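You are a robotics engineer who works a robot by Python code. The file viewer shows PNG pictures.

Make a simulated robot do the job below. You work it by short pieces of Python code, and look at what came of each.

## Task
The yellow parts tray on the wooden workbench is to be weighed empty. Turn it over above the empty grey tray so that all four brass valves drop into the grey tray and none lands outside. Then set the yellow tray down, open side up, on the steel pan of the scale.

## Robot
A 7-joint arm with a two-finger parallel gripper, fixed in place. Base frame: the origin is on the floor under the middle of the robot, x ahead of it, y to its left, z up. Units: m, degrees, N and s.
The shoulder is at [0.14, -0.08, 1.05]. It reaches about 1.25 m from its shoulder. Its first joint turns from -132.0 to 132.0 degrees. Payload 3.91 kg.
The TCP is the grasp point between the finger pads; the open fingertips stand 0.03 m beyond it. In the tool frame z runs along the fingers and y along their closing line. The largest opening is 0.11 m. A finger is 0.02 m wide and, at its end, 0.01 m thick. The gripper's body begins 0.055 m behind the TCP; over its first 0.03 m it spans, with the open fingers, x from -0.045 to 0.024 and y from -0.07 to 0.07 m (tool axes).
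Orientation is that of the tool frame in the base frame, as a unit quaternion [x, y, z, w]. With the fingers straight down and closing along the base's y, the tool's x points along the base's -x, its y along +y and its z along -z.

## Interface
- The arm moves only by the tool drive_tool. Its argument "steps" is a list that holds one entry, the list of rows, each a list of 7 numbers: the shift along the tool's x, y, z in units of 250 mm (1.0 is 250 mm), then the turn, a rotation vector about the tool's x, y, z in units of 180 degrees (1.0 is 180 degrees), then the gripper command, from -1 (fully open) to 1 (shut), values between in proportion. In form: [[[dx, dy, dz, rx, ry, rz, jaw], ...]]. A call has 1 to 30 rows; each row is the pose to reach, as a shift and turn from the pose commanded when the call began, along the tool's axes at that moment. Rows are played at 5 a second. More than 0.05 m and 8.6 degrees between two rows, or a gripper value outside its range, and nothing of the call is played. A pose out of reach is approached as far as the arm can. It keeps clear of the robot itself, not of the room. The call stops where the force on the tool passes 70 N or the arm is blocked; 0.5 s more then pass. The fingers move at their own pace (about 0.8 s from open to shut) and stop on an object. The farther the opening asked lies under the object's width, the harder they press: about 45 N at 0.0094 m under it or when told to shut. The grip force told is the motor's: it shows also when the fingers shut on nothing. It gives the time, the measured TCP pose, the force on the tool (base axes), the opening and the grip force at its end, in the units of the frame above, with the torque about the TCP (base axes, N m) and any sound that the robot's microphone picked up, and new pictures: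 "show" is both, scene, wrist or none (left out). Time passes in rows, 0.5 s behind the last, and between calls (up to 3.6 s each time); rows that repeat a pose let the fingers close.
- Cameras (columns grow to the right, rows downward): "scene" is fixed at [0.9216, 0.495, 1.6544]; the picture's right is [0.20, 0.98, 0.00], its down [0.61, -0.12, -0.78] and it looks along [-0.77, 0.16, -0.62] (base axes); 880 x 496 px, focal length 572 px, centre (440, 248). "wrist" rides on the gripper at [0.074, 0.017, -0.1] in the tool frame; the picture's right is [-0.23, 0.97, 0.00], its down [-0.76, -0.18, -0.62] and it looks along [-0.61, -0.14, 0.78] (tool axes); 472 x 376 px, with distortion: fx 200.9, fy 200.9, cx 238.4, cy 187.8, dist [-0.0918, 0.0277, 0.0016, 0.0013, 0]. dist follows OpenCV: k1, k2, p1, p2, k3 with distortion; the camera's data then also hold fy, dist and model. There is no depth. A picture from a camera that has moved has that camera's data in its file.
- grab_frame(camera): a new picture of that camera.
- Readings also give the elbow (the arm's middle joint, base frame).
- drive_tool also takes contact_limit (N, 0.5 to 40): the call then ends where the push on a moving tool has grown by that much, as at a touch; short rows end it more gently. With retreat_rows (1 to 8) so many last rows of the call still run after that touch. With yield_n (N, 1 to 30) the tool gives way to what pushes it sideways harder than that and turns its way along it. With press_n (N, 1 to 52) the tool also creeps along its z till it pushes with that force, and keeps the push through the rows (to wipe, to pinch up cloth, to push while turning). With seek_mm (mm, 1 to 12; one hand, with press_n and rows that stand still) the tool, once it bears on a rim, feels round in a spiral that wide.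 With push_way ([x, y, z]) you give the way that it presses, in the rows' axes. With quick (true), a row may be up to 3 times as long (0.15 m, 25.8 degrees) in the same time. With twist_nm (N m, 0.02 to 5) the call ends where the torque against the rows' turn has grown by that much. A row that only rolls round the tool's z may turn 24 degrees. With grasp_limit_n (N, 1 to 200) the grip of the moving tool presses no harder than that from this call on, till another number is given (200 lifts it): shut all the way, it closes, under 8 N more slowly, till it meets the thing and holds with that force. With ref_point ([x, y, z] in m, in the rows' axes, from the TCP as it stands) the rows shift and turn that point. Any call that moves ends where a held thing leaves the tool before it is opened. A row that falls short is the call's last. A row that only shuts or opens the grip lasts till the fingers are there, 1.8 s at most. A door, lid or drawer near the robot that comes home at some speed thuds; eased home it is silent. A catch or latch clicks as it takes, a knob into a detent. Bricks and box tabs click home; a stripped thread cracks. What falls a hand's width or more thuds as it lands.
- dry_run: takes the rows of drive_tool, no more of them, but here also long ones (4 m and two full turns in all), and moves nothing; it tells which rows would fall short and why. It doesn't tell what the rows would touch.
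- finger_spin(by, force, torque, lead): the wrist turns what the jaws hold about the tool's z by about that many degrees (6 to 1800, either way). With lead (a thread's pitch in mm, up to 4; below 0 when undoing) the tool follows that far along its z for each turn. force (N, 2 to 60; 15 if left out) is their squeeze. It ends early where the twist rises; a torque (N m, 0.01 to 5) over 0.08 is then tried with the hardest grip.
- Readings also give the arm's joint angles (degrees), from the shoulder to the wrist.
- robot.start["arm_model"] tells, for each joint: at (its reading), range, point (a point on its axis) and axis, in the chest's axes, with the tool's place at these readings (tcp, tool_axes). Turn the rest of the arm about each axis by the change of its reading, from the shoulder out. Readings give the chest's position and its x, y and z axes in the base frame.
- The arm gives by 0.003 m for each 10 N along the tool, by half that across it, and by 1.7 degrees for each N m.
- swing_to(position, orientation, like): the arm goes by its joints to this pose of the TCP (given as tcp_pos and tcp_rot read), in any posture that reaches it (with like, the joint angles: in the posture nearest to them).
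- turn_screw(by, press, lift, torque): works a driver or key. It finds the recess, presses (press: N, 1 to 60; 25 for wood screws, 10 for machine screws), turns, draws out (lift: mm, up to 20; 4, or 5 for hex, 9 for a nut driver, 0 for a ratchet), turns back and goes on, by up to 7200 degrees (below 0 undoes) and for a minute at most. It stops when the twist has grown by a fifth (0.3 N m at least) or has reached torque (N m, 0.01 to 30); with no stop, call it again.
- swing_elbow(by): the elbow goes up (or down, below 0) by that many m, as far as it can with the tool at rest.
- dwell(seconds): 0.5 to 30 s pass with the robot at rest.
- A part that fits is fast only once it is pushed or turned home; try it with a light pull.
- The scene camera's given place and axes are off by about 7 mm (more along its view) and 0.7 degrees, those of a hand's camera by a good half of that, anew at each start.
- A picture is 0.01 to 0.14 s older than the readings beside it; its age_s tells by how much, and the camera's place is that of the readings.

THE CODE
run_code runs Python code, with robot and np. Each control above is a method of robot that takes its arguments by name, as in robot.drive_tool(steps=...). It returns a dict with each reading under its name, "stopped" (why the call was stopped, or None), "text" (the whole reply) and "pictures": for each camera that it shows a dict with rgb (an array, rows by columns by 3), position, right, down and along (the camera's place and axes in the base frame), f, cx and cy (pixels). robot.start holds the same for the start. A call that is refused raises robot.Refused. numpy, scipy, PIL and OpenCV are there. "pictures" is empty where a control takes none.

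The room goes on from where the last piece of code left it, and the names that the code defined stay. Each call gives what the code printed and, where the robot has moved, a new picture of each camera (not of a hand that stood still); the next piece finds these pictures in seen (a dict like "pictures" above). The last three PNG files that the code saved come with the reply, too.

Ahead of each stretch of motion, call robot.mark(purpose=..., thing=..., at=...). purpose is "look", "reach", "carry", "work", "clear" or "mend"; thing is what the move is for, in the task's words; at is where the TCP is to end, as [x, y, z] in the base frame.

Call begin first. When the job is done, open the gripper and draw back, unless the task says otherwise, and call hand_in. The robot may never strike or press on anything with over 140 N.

Request:
begin()

```text
The code runs in /workdir/runs/start0.
time_s: 0.0
tcp_pos: [0.4125, 0.4249, 1.2979]
tcp_rot: [0.0, 1.0, 0.0, 0.0]
force: [-0.1, 0.8, -0.2]
torque: [0.01, 0.0, 0.01]
finger_gap: 0.11
grip_force: 0.0
joint angles: [-60.0, 3.7, 1.8, 101.1, -0.1, 75.2, 61.8]
elbow: [0.1814, -0.0101, 1.5876]
chest position: [0.1407, -0.0003, 1.0498]
chest axes: [[1.0, -0.0004, 0.0], [0.0004, 1.0, 0.0], [0.0, 0.0, 1.0]]
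at 0 s; pictures: scene, wrist
```

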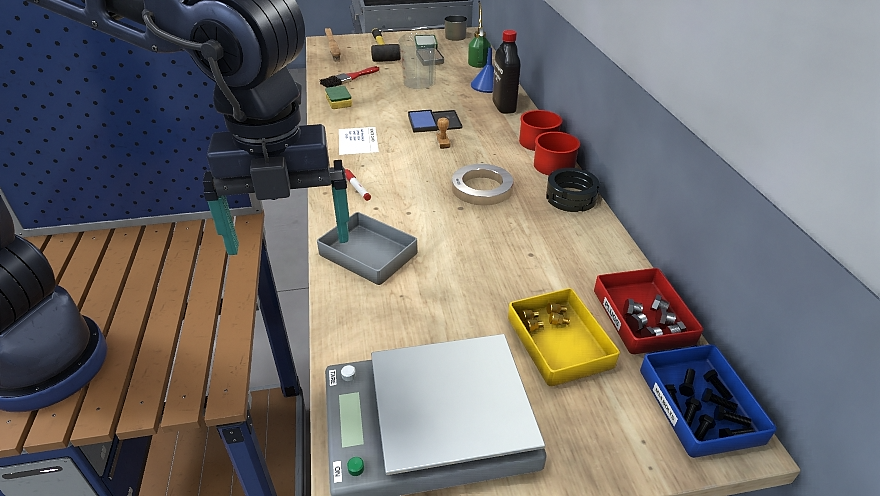

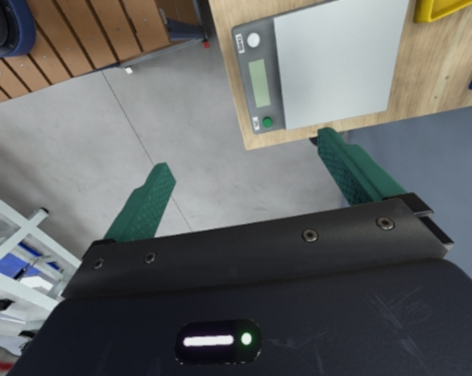

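```python
import json, cv2
from PIL import Image
s=robot.start
for k,v in s.items():
    if k not in('pictures',): print(k, v)
for c,p in s['pictures'].items():
    print(c,{k:(v if k!='rgb' else v.shape) for k,v in p.items()})
def crop(p,box,sc,name):
    im=Image.fromarray(p['rgb']).crop(box)
    im=im.resize((im.width*sc,im.height*sc),Image.LANCZOS); im.save(name)
S0=s['pictures']['scene'];W0=s['pictures']['wrist']
crop(S0,(490,250,730,410),5,'a.png')
crop(S0,(300,190,440,300),7,'b.png')
crop(W0,(200,0,472,170),4,'c.png')
```

```text
stopped None
text time_s: 0.0
tcp_pos: [0.4125, 0.4249, 1.2979]
tcp_rot: [0.0, 1.0, 0.0, 0.0]
force: [-0.1, 0.8, -0.2]
torque: [0.01, 0.0, 0.01]
finger_gap: 0.11
grip_force: 0.0
joint angles: [-60.0, 3.7, 1.8, 101.1, -0.1, 75.2, 61.8]
elbow: [0.1814, -0.0101, 1.5876]
chest position: [0.1407, -0.0003, 1.0498]
chest axes: [[1.0, -0.0004, 0.0], [0.0004, 1.0, 0.0], [0.0, 0.0, 1.0]]
time_s 0.0
tcp_pos [0.4125, 0.4249, 1.2979]
tcp_rot [0.0, 1.0, 0.0, 0.0]
force [-0.1, 0.8, -0.2]
torque [0.01, 0.0, 0.01]
finger_gap 0.11
grip_force 0.0
joint angles [-60.0, 3.7, 1.8, 101.1, -0.1, 75.2, 61.8]
elbow [0.1814, -0.0101, 1.5876]
chest position [0.1407, -0.0003, 1.0498]
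chest axes [[1.0, -0.0004, 0.0], [0.0004, 1.0, 0.0], [0.0, 0.0, 1.0]]
arm_model {'at': [-59.99, 3.73, 1.8, 101.05, -0.12, 75.22, 61.83], 'range': [[-129.0, 129.0], [-84.0, 118.0], [-147.0, 147.0], [2.0, 147.0], [-164.0, 164.0], [-115.0, 115.0], [-172.0, 172.0]], 'point': [[0.0, -0.08, -0.1698], [0.0, -0.08, 0.0002], [0.0052, -0.0709, 0.1621], [0.0385, -0.0104, 0.537], [0.1169, 0.1357, 0.5393], [0.272, 0.425, 0.4527], [0.272, 0.425, 0.3827]], 'axis': [[0.0, 0.0, -1.0], [-0.8659, 0.5002, 0.0], [0.0325, 0.0563, 0.9979], [-0.8812, 0.4728, 0.002], [0.4567, 0.8523, -0.255], [-0.8814, 0.4723, -0.0001], [0.0001, 0.0, -1.0]], 'slides': [False, False, False, False, False, False, False], 'tcp': [0.272, 0.425, 0.2477], 'tool_axes': [[-1.0, 0.0003, -0.0001], [0.0003, 1.0, 0.0], [0.0001, 0.0, -1.0]]}
scene {'position': array([0.9216, 0.495 , 1.6544]), 'right': array([0.1993, 0.9799, 0.    ]), 'down': array([ 0.6078, -0.1236, -0.7844]), 'along': array([-0.7687,  0.1563, -0.6202]), 'f': 572.5, 'cx': 440.0, 'cy': 248.0, 'age_s': 0.123, 'rgb': (496, 880, 3)}
wrist {'position': array([0.3388, 0.4429, 1.3977]), 'right': array([ 2.280e-01,  9.737e-01, -6.000e-04]), 'down': array([ 0.761 , -0.1779,  0.624 ]), 'along': array([ 0.6074, -0.1427, -0.7814]), 'f': 200.9, 'cx': 238.4, 'cy': 187.8, 'fy': 200.9, 'dist': array([-0.0918,  0.0277,  0.0016,  0.0013,  0.    ]), 'model': 'radial', 'age_s': 0.022, 'rgb': (376, 472, 3)}
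at 0 s; pictures: a.png, b.png, c.png
```

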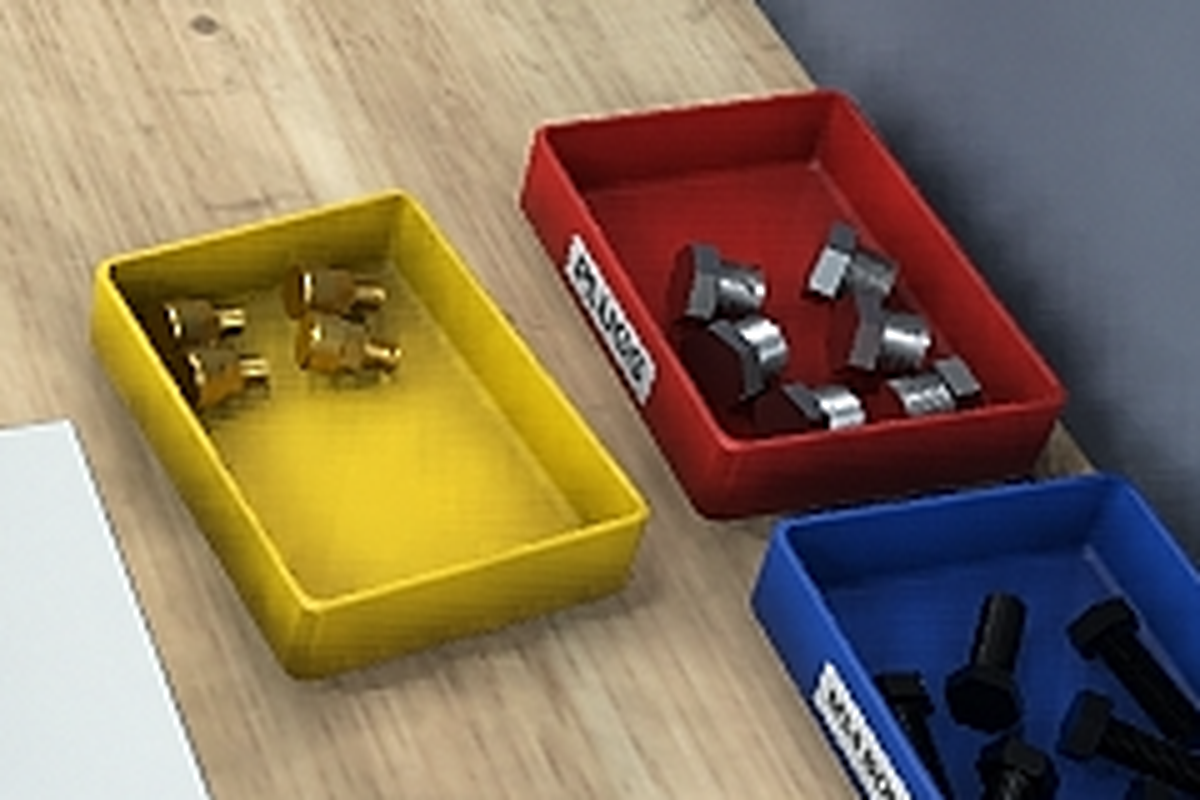

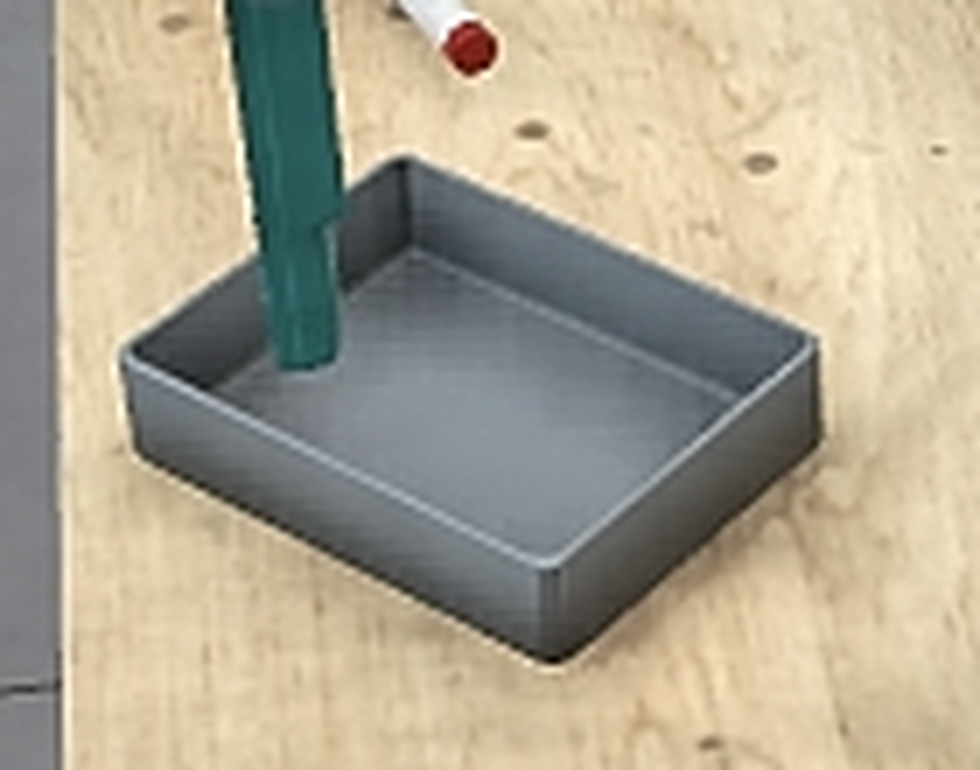

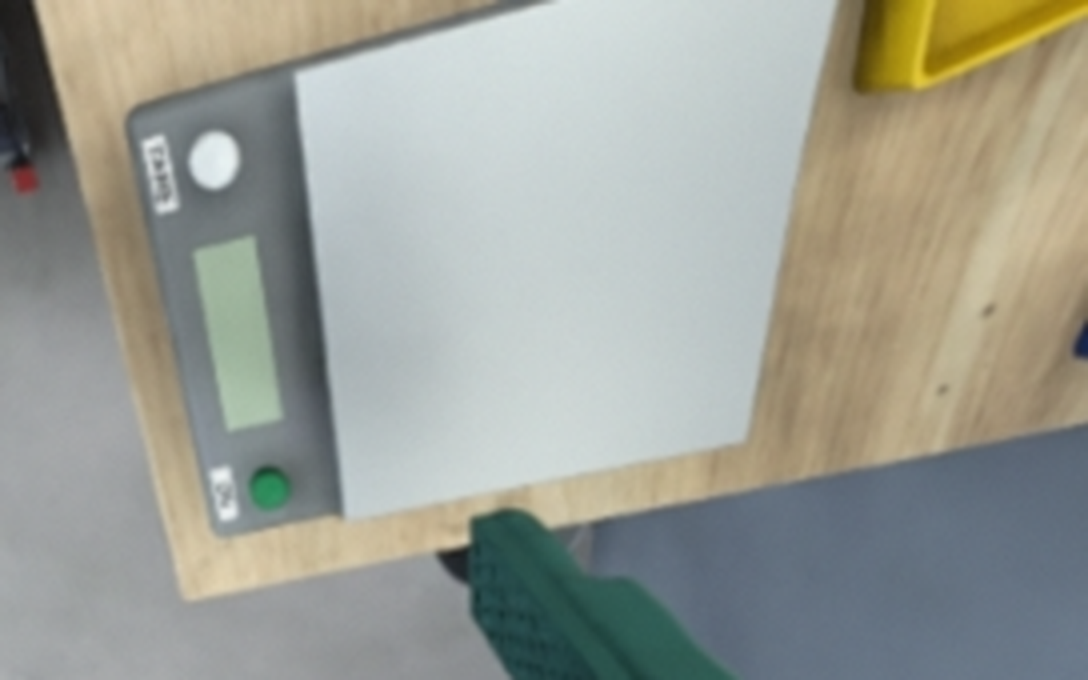

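```python
def ray(p,uv):
    u,v=uv
    if 'dist' in p:
        K=np.array([[p['f'],0,p['cx']],[0,p['fy'],p['cy']],[0,0,1.]])
        x,y=cv2.undistortPointsIter(np.array([[[u,v]]],float),K,np.array(p['dist'],float),None,None,(3,100,1e-9))[0,0]
    else: x=(u-p['cx'])/p['f'];y=(v-p['cy'])/p['f']
    d=np.array(p['along'])+x*np.array(p['right'])+y*np.array(p['down'])
    return np.array(p['position']),d/np.linalg.norm(d)
def proj(p,X):
    X=np.atleast_2d(X)-p['position']
    c=np.stack([X@p['right'],X@p['down'],X@p['along']],1)
    x=c[:,0]/c[:,2];y=c[:,1]/c[:,2]
    if 'dist' in p:
        k1,k2,p1,p2,k3=p['dist'];r2=x*x+y*y;g=1+k1*r2+k2*r2**2
        x,y=x*g+2*p1*x*y+p2*(r2+2*x*x),y*g+p1*(r2+2*y*y)+2*p2*x*y
    return np.stack([x*p['f']+p['cx'],y*p['f']+p['cy']],1)
def onz(p,uv,z):
    o,d=ray(p,uv);return o+d*(z-o[2])/d[2]
def tri(*obs):
    A=np.zeros((3,3));b=np.zeros(3);rs=[ray(*o) for o in obs]
    for o,d in rs:
        M=np.eye(3)-np.outer(d,d);A+=M;b+=M@o
    X=np.linalg.solve(A,b)
    return X,[np.linalg.norm(np.cross(X-o,d)) for o,d in rs]
np.set_printoptions(precision=4,suppress=True)
for n,a,b in [('pan1',(372,352),(274.3,18)),('pan2',(386,474),(286.3,129.5)),('pan3',(545,446),(386.5,110.3)),('tare',(348,371),(253.5,40)),('on',(356,465),(267.5,122)),('ytop',(490+312/5,250+608/5),(200+918/4,82/4)),('ybot',(490+298/5,250+679/5),(200+858/4,90/4))]:
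    print(n,*tri((S0,a),(W0,b)))
crop(S0,(310,320,570,496),4,'a.png')
crop(S0,(0,0,440,496),2,'b.png')
crop(S0,(290,0,700,250),3,'c.png')
```

```text
pan1 [0.3277 0.5072 0.9892] [np.float64(0.003049277716031358), np.float64(0.003049277716031422)]
pan2 [0.5268 0.5054 0.9838] [np.float64(0.0004682885509814839), np.float64(0.00046828855098160325)]
pan3 [0.5282 0.7167 0.9832] [np.float64(0.0008838565109627339), np.float64(0.0008838565109628719)]
tare [0.3506 0.4688 0.9819] [np.float64(0.0025770413566439596), np.float64(0.0025770413566439452)]
on [0.5035 0.4688 0.9783] [np.float64(0.0009010308429730599), np.float64(0.0009010308429729336)]
ytop [0.3895 0.7809 0.9516] [np.float64(0.0007650718560654359), np.float64(0.0007650718560654829)]
ybot [0.3899 0.7803 0.9173] [np.float64(0.00089110258127764), np.float64(0.0008911025812775499)]
at 0 s; pictures: a.png, b.png, c.png
```

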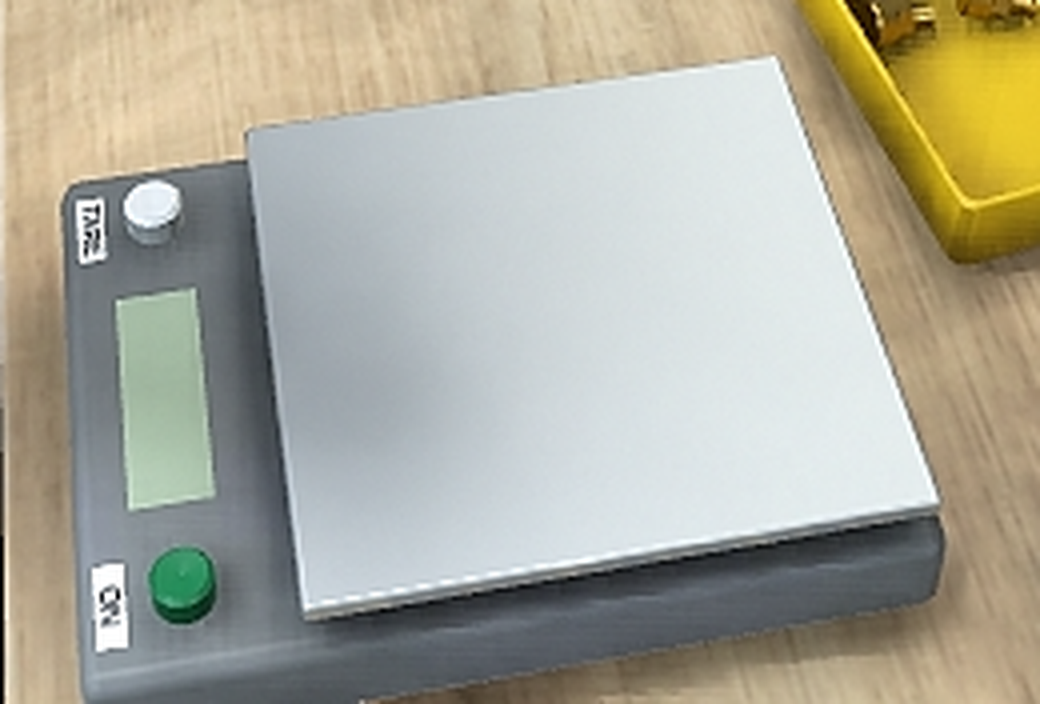

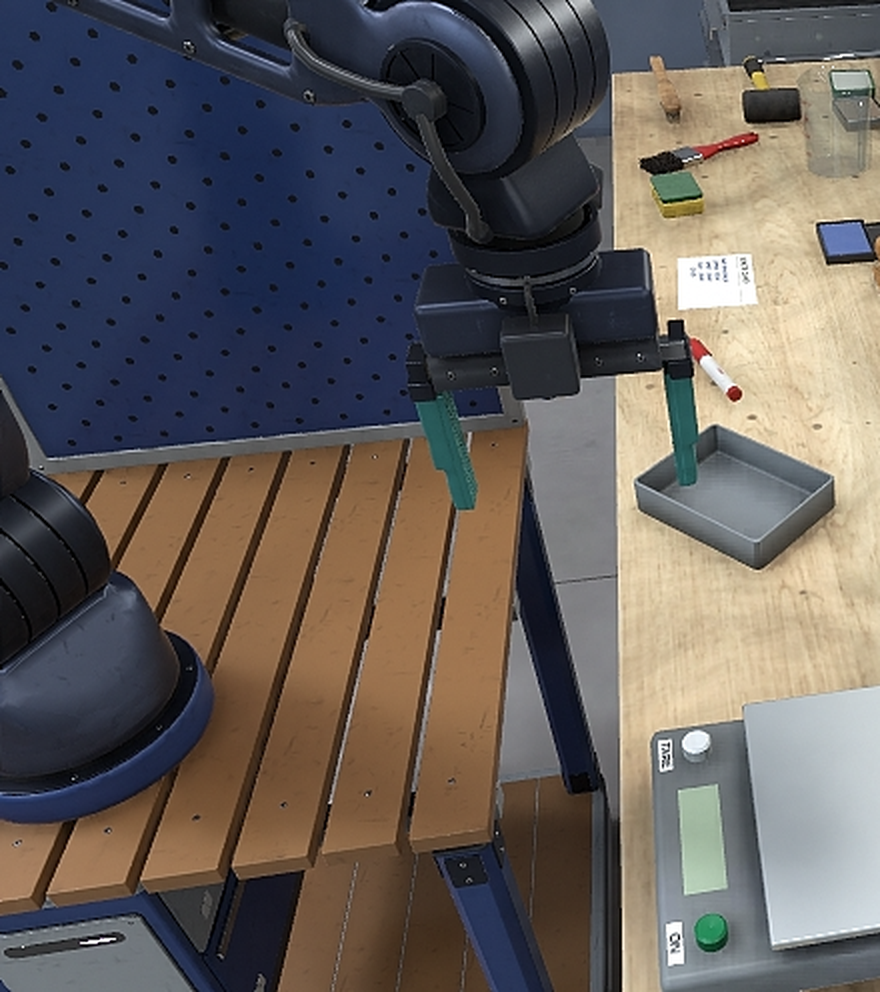

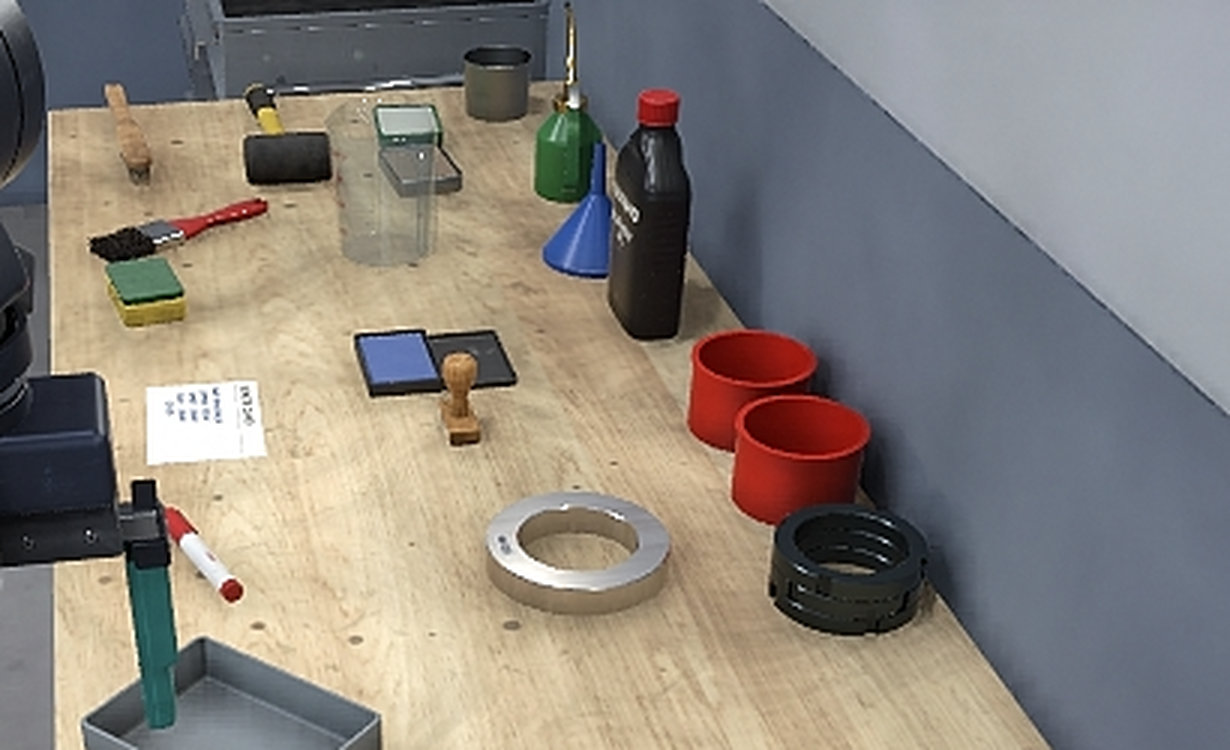

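```python
ya=lambda u,v:(490+u/5-0.4,250+v/5-0.4)
gb=lambda u,v:(300+u/7-0.43,190+v/7-0.43)
for zt in (0.952,0.96):
    Y=np.array([onz(S0,ya(*q),zt) for q in [(92,265),(402,186),(654,514),(308,616)]])
    print('Y',Y,[np.linalg.norm(Y[i]-Y[(i+1)%4]) for i in range(4)])
    G=np.array([onz(S0,gb(*q),zt) for q in [(116,353),(400,150),(826,340),(550,573)]])
    print('G',G,[np.linalg.norm(G[i]-G[(i+1)%4]) for i in range(4)])
    Rr=np.array([onz(S0,ya(*q),zt) for q in [(530,128),(838,86),(1072,402),(728,452)]])
    print('R',Rr)
    print('B',np.array([onz(S0,q,zt) for q in [(643,354),(713,344),(777,429),(694,445)]]))
for z in(0.912,0.917,0.922):
    print('gbot',onz(S0,gb(553,667),z),onz(S0,gb(137,455),z),onz(S0,gb(824,438),z), 'ybot',onz(S0,ya(298,680),z),onz(S0,ya(630,585),z))
print('valves',[onz(S0,ya(*q),0.93) for q in [(200,322),(225,375),(335,290),(345,348)]])
print('pan',[onz(S0,q,0.984) for q in [(372,352),(504,334.5),(545,445),(386,472)]])
print('bench',[onz(S0,q,0.917) for q in [(311,490),(307,40),(800,470),(600,200),(520,90)]])
print('ring',onz(S0,(483,182),0.94),onz(S0,(573,183),0.96),'pen',onz(S0,(367,197),0.925),'stamp',onz(S0,(444,145),0.92))
```

```text
Y [[0.2272 0.7587 0.952 ]
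 [0.2099 0.8814 0.952 ]
 [0.374  0.9023 0.952 ]
 [0.3912 0.7788 0.952 ]] [np.float64(0.12394611331217462), np.float64(0.16536757221941686), np.float64(0.12463935014842441), np.float64(0.1651598689783337)]
G [[-0.0242  0.4328  0.952 ]
 [-0.1107  0.5218  0.952 ]
 [ 0.0105  0.634   0.952 ]
 [ 0.0975  0.5438  0.952 ]] [np.float64(0.12415617995742138), np.float64(0.1651165887940439), np.float64(0.12524727776553793), np.float64(0.16469559018620625)]
R [[0.1891 0.9402 0.952 ]
 [0.1897 1.0648 0.952 ]
 [0.3561 1.0612 0.952 ]
 [0.354  0.9379 0.952 ]]
B [[0.3843 0.9363 0.952 ]
 [0.3874 1.0583 0.952 ]
 [0.5501 1.0565 0.952 ]
 [0.5498 0.9278 0.952 ]]
Y [[0.2351 0.7557 0.96  ]
 [0.218  0.877  0.96  ]
 [0.3802 0.8976 0.96  ]
 [0.3972 0.7756 0.96  ]] [np.float64(0.12253442637240032), np.float64(0.1634841146770546), np.float64(0.12321976757270199), np.float64(0.16327877707653035)]
G [[-0.0134  0.4335  0.96  ]
 [-0.0989  0.5215  0.96  ]
 [ 0.0209  0.6324  0.96  ]
 [ 0.1068  0.5433  0.96  ]] [np.float64(0.12274210045904507), np.float64(0.16323598983283602), np.float64(0.12382077118506479), np.float64(0.16281978619775306)]
R [[0.1974 0.9352 0.96  ]
 [0.198  1.0583 0.96  ]
 [0.3626 1.0547 0.96  ]
 [0.3604 0.9329 0.96  ]]
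B [[0.3904 0.9312 0.96  ]
 [0.3935 1.0519 0.96  ]
 [0.5543 1.0501 0.96  ]
 [0.5541 0.9229 0.96  ]]
gbot [0.0904 0.5428 0.912 ] [-0.0268  0.4337  0.912 ] [0.0056 0.6332 0.912 ] ybot [0.3849 0.7828 0.912 ] [0.3699 0.9041 0.912 ]
gbot [0.096  0.5425 0.917 ] [-0.0204  0.4341  0.917 ] [0.0118 0.6323 0.917 ] ybot [0.3886 0.7809 0.917 ] [0.3736 0.9013 0.917 ]
gbot [0.1016 0.5422 0.922 ] [-0.014   0.4345  0.922 ] [0.018  0.6314 0.922 ] ybot [0.3922 0.7789 0.922 ] [0.3773 0.8985 0.922 ]
valves [array([0.2412, 0.7961, 0.93  ]), array([0.2678, 0.7964, 0.93  ]), array([0.2354, 0.849 , 0.93  ]), array([0.2637, 0.8421, 0.93  ])]
pan [array([0.3222, 0.5103, 0.984 ]), array([0.3275, 0.7193, 0.984 ]), array([0.5277, 0.716 , 0.984 ]), array([0.5241, 0.5062, 0.984 ])]
bench [array([0.4903, 0.4045, 0.917 ]), array([-1.357 ,  0.4368,  0.917 ]), array([0.5964, 1.073 , 0.917 ]), array([-0.0945,  1.0809,  0.917 ]), array([-0.738 ,  1.0929,  0.917 ])]
ring [-0.1893  0.8242  0.94  ] [-0.1131  1.0153  0.96  ] pen [-0.2027  0.5511  0.925 ] stamp [-0.4223  0.7792  0.92  ]
at 0 s; pictures: none, as the robot has not moved
```

```python
from scipy.spatial.transform import Rotation as Rot, Slerp
am=robot.start['arm_model'];CH=np.array(robot.start['chest position'])
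def fk(q):
    R=np.eye(3);t=np.zeros(3);pts=[];axs=[]
    for i in range(7):
        a=np.array(am['axis'][i]);a=a/np.linalg.norm(a);p=np.array(am['point'][i])
        pts.append(R@p+t+CH);axs.append(R@a)
        Ri=Rot.from_rotvec(a*np.radians(q[i]-am['at'][i])).as_matrix()
        t=R@(p-Ri@p)+t;R=R@Ri
    return R@np.array(am['tcp'])+t+CH,R@np.array(am['tool_axes']).T,np.array(pts),np.array(axs)
def ik(q,P,R):
    q=np.array(q,float)
    for _ in range(100):
        p,r,pts,axs=fk(q)
        e=np.r_[P-p,Rot.from_matrix(R@r.T).as_rotvec()]
        if np.linalg.norm(e)<1e-5:break
        J=np.vstack([np.cross(axs,p-pts).T,axs.T])
        dq=J.T@np.linalg.solve(J@J.T+1e-4*np.eye(6),e)
        q+=np.degrees(dq)*min(1,0.1/np.abs(dq).max())
    return q
def Rz(a):return Rot.from_euler('z',a,degrees=True).as_matrix()
def Ry(a):return Rot.from_euler('y',a,degrees=True).as_matrix()
def Rx(a):return Rot.from_euler('x',a,degrees=True).as_matrix()
D=np.diag([-1.,1,-1])
cmdP=np.array(s['tcp_pos']);cmdR=Rot.from_quat(s['tcp_rot']).as_matrix()
def jaw(g):return float(np.clip(1-2*g/0.11,-1,1))
def rows(poses):
    return [[*(cmdR.T@(P-cmdP)/0.25).tolist(),*(Rot.from_matrix(cmdR.T@R).as_rotvec()/np.pi).tolist(),float(j)] for P,R,j in poses]
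LEAN=40
Rrel=Ry(-LEAN)@D   # tool in tray frame (x to lip, y across, z up); origin = rim centre
print(Rrel)
prel=np.array([-0.012,-0.06,0.0])
lip=np.array([0.081,0,0])
Yc=np.array([0.3005,0.830,0.953]);Yyaw=7.1
Gc=np.array([-0.007,0.533,0.953]);Gyaw=-47.4
def tool(C,RT):return C+RT@prel,RT@Rrel
def pourpose(th,yaw,du,dz):
    RT=Rz(yaw)@Ry(th);L=Gc+Rz(yaw)@np.array([du,0,dz])
    return tool(L-RT@lip,RT)
Pg,Rg=tool(Yc,Rz(Yyaw))
path=[(Pg-0.1*Rg[:,2]+[0,0,.02],Rg),(Pg,Rg),(Pg+[0,0,0.1],Rg)]
ths=[0,20,40,60,75,90,105,120,135,150,165]
for th in ths:
    path.append(pourpose(th,Gyaw,-0.01,0.01+0.036*max(0,np.cos(np.radians(th)))+max(0,th-135)*0.003))
q=s['joint angles']
for P,R in path:
    q=ik(q,P,R);print(P,q.round(0),'wrist',fk(q)[2][5],'elbow',fk(q)[2][3])
print(robot.dry_run(steps=[rows([(P,R,0) for P,R in path])])['text'])
for z in(0.8,0.85,0.88):print(onz(S0,(248,419),z),onz(S0,(264,213),z),onz(S0,(106,350),z))
```

```text
[[-0.766   0.      0.6428]
 [ 0.      1.      0.    ]
 [-0.6428  0.     -0.766 ]]
[0.2322 0.761  1.0496] [-92.  40.   1.  83. -47.  64. 110.] wrist [0.1015 0.7448 1.2067] elbow [0.1274 0.3002 1.4367]
[0.296 0.769 0.953] [-89.  46.  -1.  84. -50.  55. 112.] wrist [0.1653 0.7527 1.1101] elbow [0.1502 0.3397 1.3936]
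[0.296 0.769 1.053] [-88.  40.   1.  81. -47.  61. 106.] wrist [0.1653 0.7527 1.2101] elbow [0.1549 0.3039 1.433 ]
[-0.1209  0.5682  0.999 ] [-113.   42.    3.   84.  -13.   92.  168.] wrist [-0.2101  0.6652  1.156 ] elbow [-0.0179  0.2844  1.4192]
[-0.1171  0.5641  1.0286] [-110.   33.    5.   93.   -9.   73.  166.] wrist [-0.1645  0.6157  1.2213] elbow [0.0236 0.2297 1.4797]
[-0.1062  0.5522  1.0504] [-105.   24.    8.  104.   -4.   52.  162.] wrist [-0.1061  0.5522  1.2554] elbow [0.0667 0.1679 1.5268]
[-0.0894  0.534   1.0615] [-96.  16.  13. 116.   9.  30. 149.] wrist [-0.0419  0.4824  1.2542] elbow [0.1087 0.112  1.5564]
[-0.0742  0.5175  1.0621] [-75.  14.  33. 125.  34.  13. 121.] wrist [0.0054 0.4309 1.2301] elbow [0.1611 0.0915 1.5643]
[-0.0579  0.4997  1.056 ] [-37.  34.  78. 134.  43. -11. 100.] wrist [0.0484 0.3841 1.1878] elbow [0.364  0.1414 1.4921]
[-0.0416  0.482   1.0528] [-30.  56.  88. 140.  26. -29. 100.] wrist [0.0841 0.3453 1.1395] elbow [0.5102 0.183  1.3477]
[-0.0265  0.4655  1.0435] [-27.  75.  88. 145.   7. -38.  99.] wrist [0.1102 0.3169 1.0791] elbow [0.5851 0.1991 1.1877]
[-0.0134  0.4513  1.0288] [-25.  93.  85. 147. -14. -39.  96.] wrist [0.1248 0.301  1.0109] elbow [0.6125 0.1855 1.0148]
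[-0.0034  0.4405  1.0545] [-23. 108.  86. 147. -29. -35.  96.] wrist [0.127  0.2987 0.9844] elbow [0.5978 0.1599 0.883 ]
[0.0029 0.4336 1.0771] [-23. 124.  90. 145. -46. -27.  99.] wrist [0.1165 0.31   0.9595] elbow [0.535  0.1354 0.7459]
every row is in reach
[0.2677 0.2858 0.8   ] [-0.3731  0.2899  0.8   ] [0.0484 0.0032 0.8   ]
[0.3059 0.298  0.85  ] [-0.2973  0.3019  0.85  ] [0.0995 0.032  0.85  ]
[0.3289 0.3054 0.88  ] [-0.2519  0.3091  0.88  ] [0.1302 0.0493 0.88  ]
at 0 s; pictures: scene, wrist
```

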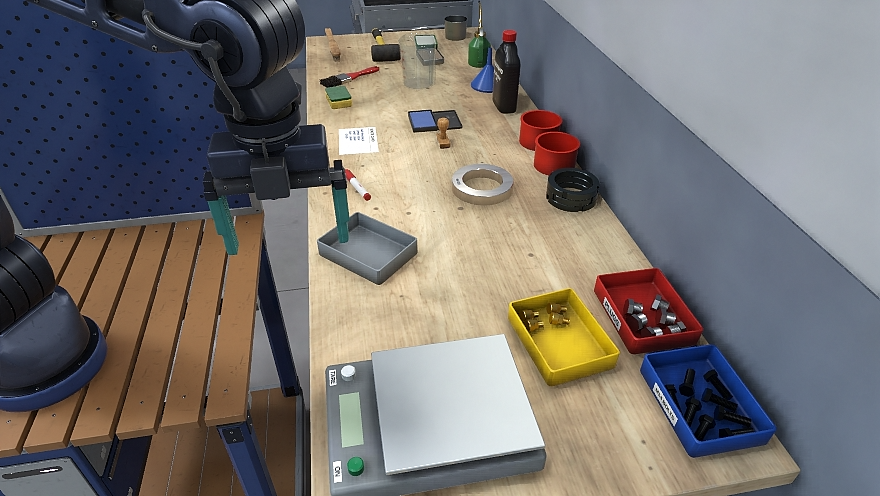

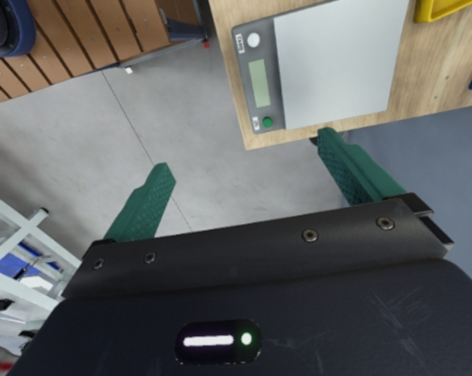

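```python
def ik2(q,P,R,w3=0.15):
    q=np.array(q,float);W=np.diag([1,1,w3,1,1,1,1.])
    for _ in range(200):
        p,r,pts,axs=fk(q)
        e=np.r_[P-p,Rot.from_matrix(R@r.T).as_rotvec()]
        if np.linalg.norm(e)<1e-5:break
        J=np.vstack([np.cross(axs,p-pts).T,axs.T])@W
        dq=W@J.T@np.linalg.solve(J@J.T+1e-4*np.eye(6),e)
        q+=np.degrees(dq)*min(1,0.1/np.abs(dq).max())
    return q
for yaw in(-35,-25,-15):
  pp=path[:3]+[pourpose(th,yaw,-0.01,0.01+0.036*max(0,np.cos(np.radians(th)))+max(0,th-135)*0.003) for th in ths]
  for w in(1,0.1):
    print('yaw',yaw,w);q=s['joint angles']
    for i,(P,R) in enumerate(pp):
        q=ik2(q,P,R,w)
        if i>=3 and ths[i-3] in(0,40,60,90,120,135,150,165):print(ths[i-3],q.round(0),'wrist',fk(q)[2][5].round(2),'elbow',fk(q)[2][3].round(2))
  r=robot.dry_run(steps=[rows([(P,R,0) for P,R in pp])]);print(r)
```

```text
yaw -35 1
0 [-115.   40.    5.   90.  -19.   88.  162.] wrist [-0.23  0.62  1.16] elbow [-0.02  0.26  1.44]
40 [-103.   22.   11.  107.   -5.   51.  152.] wrist [-0.11  0.53  1.26] elbow [0.08 0.16 1.53]
60 [-90.  16.  19. 117.  13.  32. 133.] wrist [-0.03  0.48  1.25] elbow [0.12 0.11 1.56]
90 [-37.  30.  72. 132.  84.   7.  49.] wrist [0.08 0.4  1.19] elbow [0.34 0.12 1.51]
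120 [-37.  35.  58. 142. 121.  46.  -1.] wrist [0.15 0.35 1.08] elbow [0.38 0.15 1.48]
135 [-37.  46.  55. 143. 117.  60. -11.] wrist [0.17 0.33 1.01] elbow [0.44 0.19 1.41]
150 [-35.  53.  56. 143. 112.  71. -14.] wrist [0.17 0.33 0.98] elbow [0.48 0.21 1.36]
165 [-35.  60.  58. 141. 106.  80. -18.] wrist [0.16 0.34 0.96] elbow [0.51 0.23 1.3 ]
yaw -35 0.1
0 [-117.   40.    2.   90.  -18.   88.  160.] wrist [-0.23  0.62  1.16] elbow [-0.03  0.26  1.44]
40 [-111.   22.    2.  107.   -1.   51.  148.] wrist [-0.11  0.53  1.26] elbow [0.05 0.15 1.53]
60 [-105.   15.    2.  117.   21.   33.  126.] wrist [-0.03  0.48  1.25] elbow [0.09 0.1  1.56]
90 [-95.  12.   2. 132.  95.  34.  49.] wrist [0.08 0.4  1.19] elbow [0.12 0.08 1.57]
120 [-86.  21.   2. 142. 119.  70.  15.] wrist [0.15 0.35 1.08] elbow [0.15 0.15 1.54]
135 [-83.  29.   2. 143. 121.  90.   6.] wrist [0.17 0.33 1.01] elbow [0.17 0.22 1.5 ]
150 [-83.  33.   3. 143. 121. 107.   3.] wrist [0.17 0.33 0.98] elbow [0.18 0.25 1.48]
165 [-85.  37.   3. 141. 122. 123.   1.] wrist [0.16 0.34 0.96] elbow [0.17 0.28 1.46]
{'stopped': None, 'text': 'every row is in reach', 'every row is in reach': '', 'pictures': {}}
yaw -25 1
0 [-116.   37.    6.   95.  -24.   84.  157.] wrist [-0.25  0.58  1.16] elbow [-0.02  0.24  1.45]
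40 [-101.   21.   14.  109.   -6.   50.  143.] wrist [-0.11  0.51  1.26] elbow [0.09 0.15 1.54]
60 [-86.  16.  23. 118.  15.  34. 121.] wrist [-0.02  0.47  1.25] elbow [0.14 0.11 1.56]
90 [-50.  20.  51. 131.  74.  27.  55.] wrist [0.1  0.42 1.19] elbow [0.25 0.1  1.55]
120 [-37.  35.  55. 138. 100.  48.  13.] wrist [0.18 0.38 1.08] elbow [0.38 0.15 1.48]
135 [-35.  46.  53. 138. 100.  58.   2.] wrist [0.2  0.37 1.01] elbow [0.45 0.19 1.41]
150 [-33.  53.  56. 138.  97.  69.  -1.] wrist [0.21 0.37 0.98] elbow [0.5  0.19 1.36]
165 [-33.  60.  58. 137.  95.  78.  -5.] wrist [0.19 0.37 0.96] elbow [0.53 0.21 1.3 ]
yaw -25 0.1
0 [-119.   37.    2.   95.  -22.   84.  156.] wrist [-0.25  0.58  1.16] elbow [-0.04  0.23  1.46]
40 [-111.   20.    2.  109.   -1.   50.  138.] wrist [-0.11  0.51  1.26] elbow [0.06 0.13 1.54]
60 [-104.   15.    2.  118.   25.   36.  113.] wrist [-0.02  0.47  1.25] elbow [0.09 0.09 1.56]
90 [-92.  13.   2. 131.  84.  42.  50.] wrist [0.1  0.42 1.19] elbow [0.13 0.09 1.57]
120 [-82.  22.   2. 138. 105.  73.  19.] wrist [0.18 0.38 1.08] elbow [0.17 0.17 1.53]
135 [-80.  31.   2. 138. 107.  91.  10.] wrist [0.2  0.37 1.01] elbow [0.19 0.23 1.49]
150 [-79.  34.   3. 138. 109. 106.   7.] wrist [0.21 0.37 0.98] elbow [0.2  0.25 1.47]
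165 [-81.  38.   3. 137. 111. 122.   6.] wrist [0.19 0.37 0.96] elbow [0.19 0.28 1.45]
{'stopped': None, 'text': 'every row is in reach', 'every row is in reach': '', 'pictures': {}}
yaw -15 1
0 [-117.   34.    7.  100.  -30.   80.  153.] wrist [-0.25  0.54  1.16] elbow [-0.02  0.22  1.47]
40 [-99.  20.  16. 112.  -7.  50. 134.] wrist [-0.1   0.5   1.26] elbow [0.09 0.14 1.55]
60 [-83.  16.  25. 119.  17.  37. 109.] wrist [-0.01  0.47  1.25] elbow [0.14 0.11 1.56]
90 [-54.  20.  44. 128.  64.  37.  56.] wrist [0.12 0.44 1.19] elbow [0.24 0.11 1.55]
120 [-40.  35.  49. 133.  84.  54.  24.] wrist [0.21 0.41 1.08] elbow [0.37 0.16 1.48]
135 [-38.  45.  49. 133.  85.  63.  14.] wrist [0.23 0.41 1.01] elbow [0.44 0.19 1.41]
150 [-35.  51.  52. 133.  85.  72.  11.] wrist [0.23 0.41 0.98] elbow [0.48 0.2  1.37]
165 [-34.  58.  55. 132.  86.  81.   8.] wrist [0.22 0.41 0.96] elbow [0.51 0.21 1.31]
yaw -15 0.1
0 [-121.   34.    2.  100.  -27.   79.  151.] wrist [-0.25  0.54  1.16] elbow [-0.04  0.21  1.47]
40 [-111.   19.    2.  112.   -1.   49.  129.] wrist [-0.1   0.5   1.26] elbow [0.06 0.12 1.55]
60 [-103.   14.    2.  119.   27.   40.  101.] wrist [-0.01  0.47  1.25] elbow [0.1  0.09 1.56]
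90 [-90.  15.   2. 128.  74.  49.  49.] wrist [0.12 0.44 1.19] elbow [0.14 0.1  1.56]
120 [-80.  25.   2. 133.  93.  77.  23.] wrist [0.21 0.41 1.08] elbow [0.18 0.18 1.52]
135 [-78.  32.   2. 133.  95.  92.  14.] wrist [0.23 0.41 1.01] elbow [0.21 0.24 1.48]
150 [-77.  36.   3. 133.  98. 107.  12.] wrist [0.23 0.41 0.98] elbow [0.22 0.26 1.46]
165 [-79.  39.   3. 132. 102. 122.  11.] wrist [0.22 0.41 0.96] elbow [0.21 0.29 1.44]
{'stopped': None, 'text': 'every row is in reach', 'every row is in reach': '', 'pictures': {}}
at 0 s; pictures: scene, wrist
```

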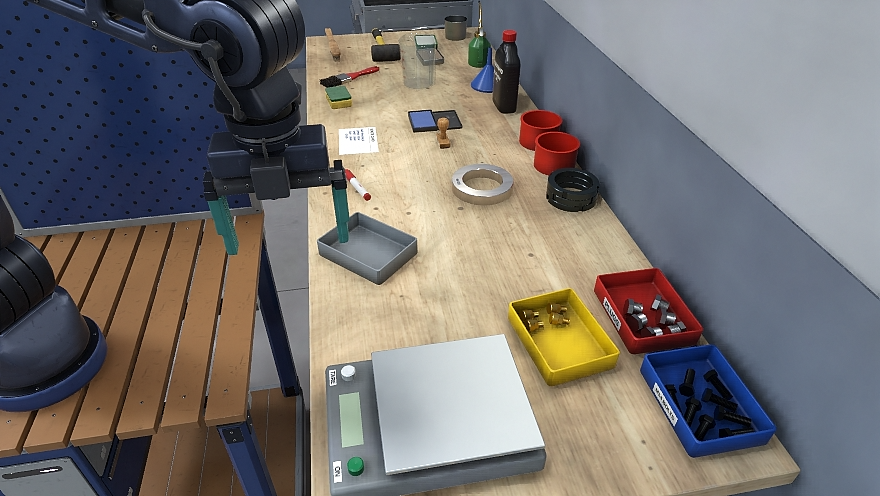

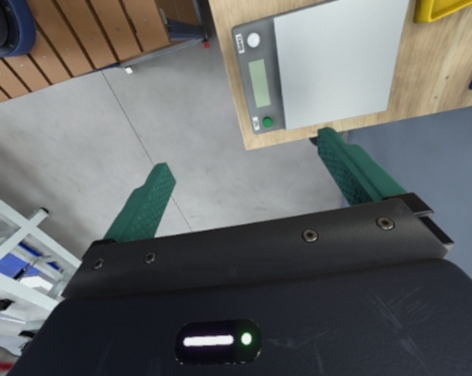

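```python
def ease(t):return t*t*(3-2*t)
def rint(R0,R1,t):return R0@Rot.from_rotvec(t*Rot.from_matrix(R0.T@R1).as_rotvec()).as_matrix()
cmdJ=-1.
def line(P,R,j,n):
    return [(cmdP+(P-cmdP)*ease(t),rint(cmdR,R,ease(t)),cmdJ+(j-cmdJ)*ease(t)) for t in np.arange(1,n+1)/n]
def steps(poses):
    a=[(cmdP,cmdR,0)]+list(poses)
    return max(np.linalg.norm(a[i+1][0]-a[i][0]) for i in range(len(poses))),max(np.degrees(Rot.from_matrix(a[i][1].T@a[i+1][1]).magnitude()) for i in range(len(poses)))
def go(poses,**kw):
    global cmdP,cmdR,cmdJ,last
    r=robot.drive_tool(steps=[rows(poses)],**kw);last=r
    print(r['text'])
    cmdP,cmdR,cmdJ=np.array(poses[-1][0]),poses[-1][1],poses[-1][2]
    mP=np.array(r['tcp_pos']);mR=Rot.from_quat(r['tcp_rot']).as_matrix()
    print('err',mP-cmdP,np.degrees(Rot.from_matrix(mR@cmdR.T).as_rotvec()),'stopped',r['stopped'])
    if r['stopped']:cmdP,cmdR=mP,mR
    return r
Ppre=Pg-0.07*Rg[:,2]+[0,0,.025]
robot.mark(purpose='reach',thing='yellow parts tray',at=Pg.round(3).tolist())
pp=line(Ppre,Rg,jaw(0.04),16);print(steps(pp))
r=go(pp)
```

```text
(np.float64(0.042886480532696176), np.float64(3.786408812866412))
time_s: 3.8
tcp_pos: [0.2517, 0.7641, 1.0313]
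tcp_rot: [-0.057, 0.938, 0.02, 0.341]
force: [0.0, -0.1, 0.1]
torque: [-0.01, 0.0, -0.01]
finger_gap: 0.0396
grip_force: 0.0
joint angles: [-91.3, 41.1, 0.1, 82.8, -46.9, 61.5, 109.7]
elbow: [0.129, 0.3087, 1.4255]
joints allow a turn about the tool's z of: [110.0, -290.0]
chest position: [0.1407, -0.0003, 1.0498]
chest axes: [[1.0, -0.0004, 0.0], [0.0004, 1.0, 0.0], [0.0, 0.0, 1.0]]
err [ 0.0003  0.0007 -0.0003] [-0.0829  0.0385 -0.1733] stopped None
at 4 s; pictures: scene, wrist
```

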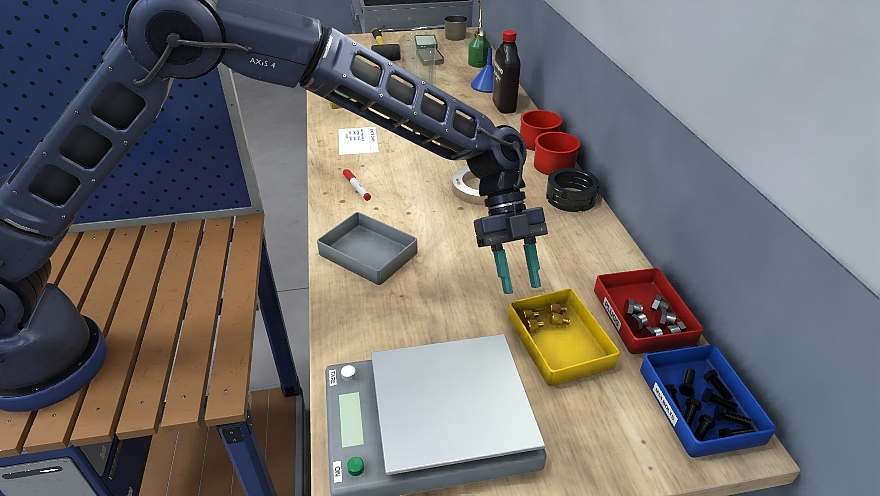

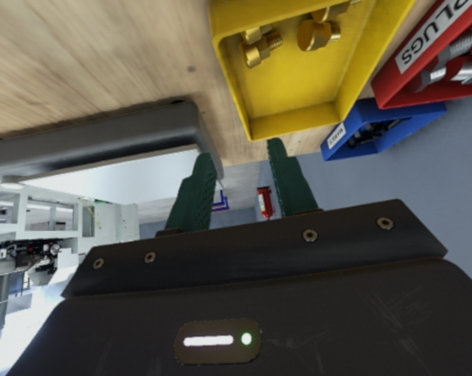

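```python
S1=seen['scene'];W1=seen['wrist']
def crop2(p,box,sc,name,pts=None,gain=1):
    a=np.clip(255*(p['rgb']/255.)**(1/gain),0,255).astype(np.uint8)
    im=Image.fromarray(a).crop(box)
    a=np.array(im.resize((im.width*sc,im.height*sc),Image.BICUBIC))
    if pts is not None:
        for u,v in proj(p,np.array(pts)):
            if abs(u)<3000 and abs(v)<3000: cv2.circle(a,(int((u+.5-box[0])*sc),int((v+.5-box[1])*sc)),2,(255,0,255),-1)
    Image.fromarray(a).save(name)
def rimpts(C,RT,a=0.08,b=0.06,h=0.036,n=8):
    c=np.array([[a,b,0],[-a,b,0],[-a,-b,0],[a,-b,0]]);o=[]
    for i in range(4):
        o+=[c[i]+(c[(i+1)%4]-c[i])*t for t in np.arange(n)/n]+[c[i]-[0,0,h]]
    return C+np.array(o)@RT.T
mP=np.array(r['tcp_pos']);mR=Rot.from_quat(r['tcp_rot']).as_matrix()
tips=np.array([mP+mR@[x,y,0.03] for x in(-.01,.01) for y in(-.03,-.02,.02,.03)])
pts=np.vstack([rimpts(Yc,Rz(Yyaw)),tips])
crop2(W1,(170,0,430,190),5,'a.png',pts,1.3)
crop2(S1,(460,190,640,400),5,'b.png',pts)
crop2(S1,(300,190,440,300),7,'c.png')
print({k:v for k,v in W1.items() if k!='rgb'})
```

```text
{'position': array([0.1303, 0.7672, 1.0608]), 'right': array([0.0531, 0.9878, 0.1465]), 'down': array([ 0.2017, -0.1542,  0.9672]), 'along': array([ 0.978 , -0.0217, -0.2073]), 'f': 200.9, 'cx': 238.4, 'cy': 187.8, 'fy': 200.9, 'dist': array([-0.0918,  0.0277,  0.0016,  0.0013,  0.    ]), 'model': 'radial', 'age_s': 0.018}
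at 4 s; pictures: a.png, b.png, c.png
```

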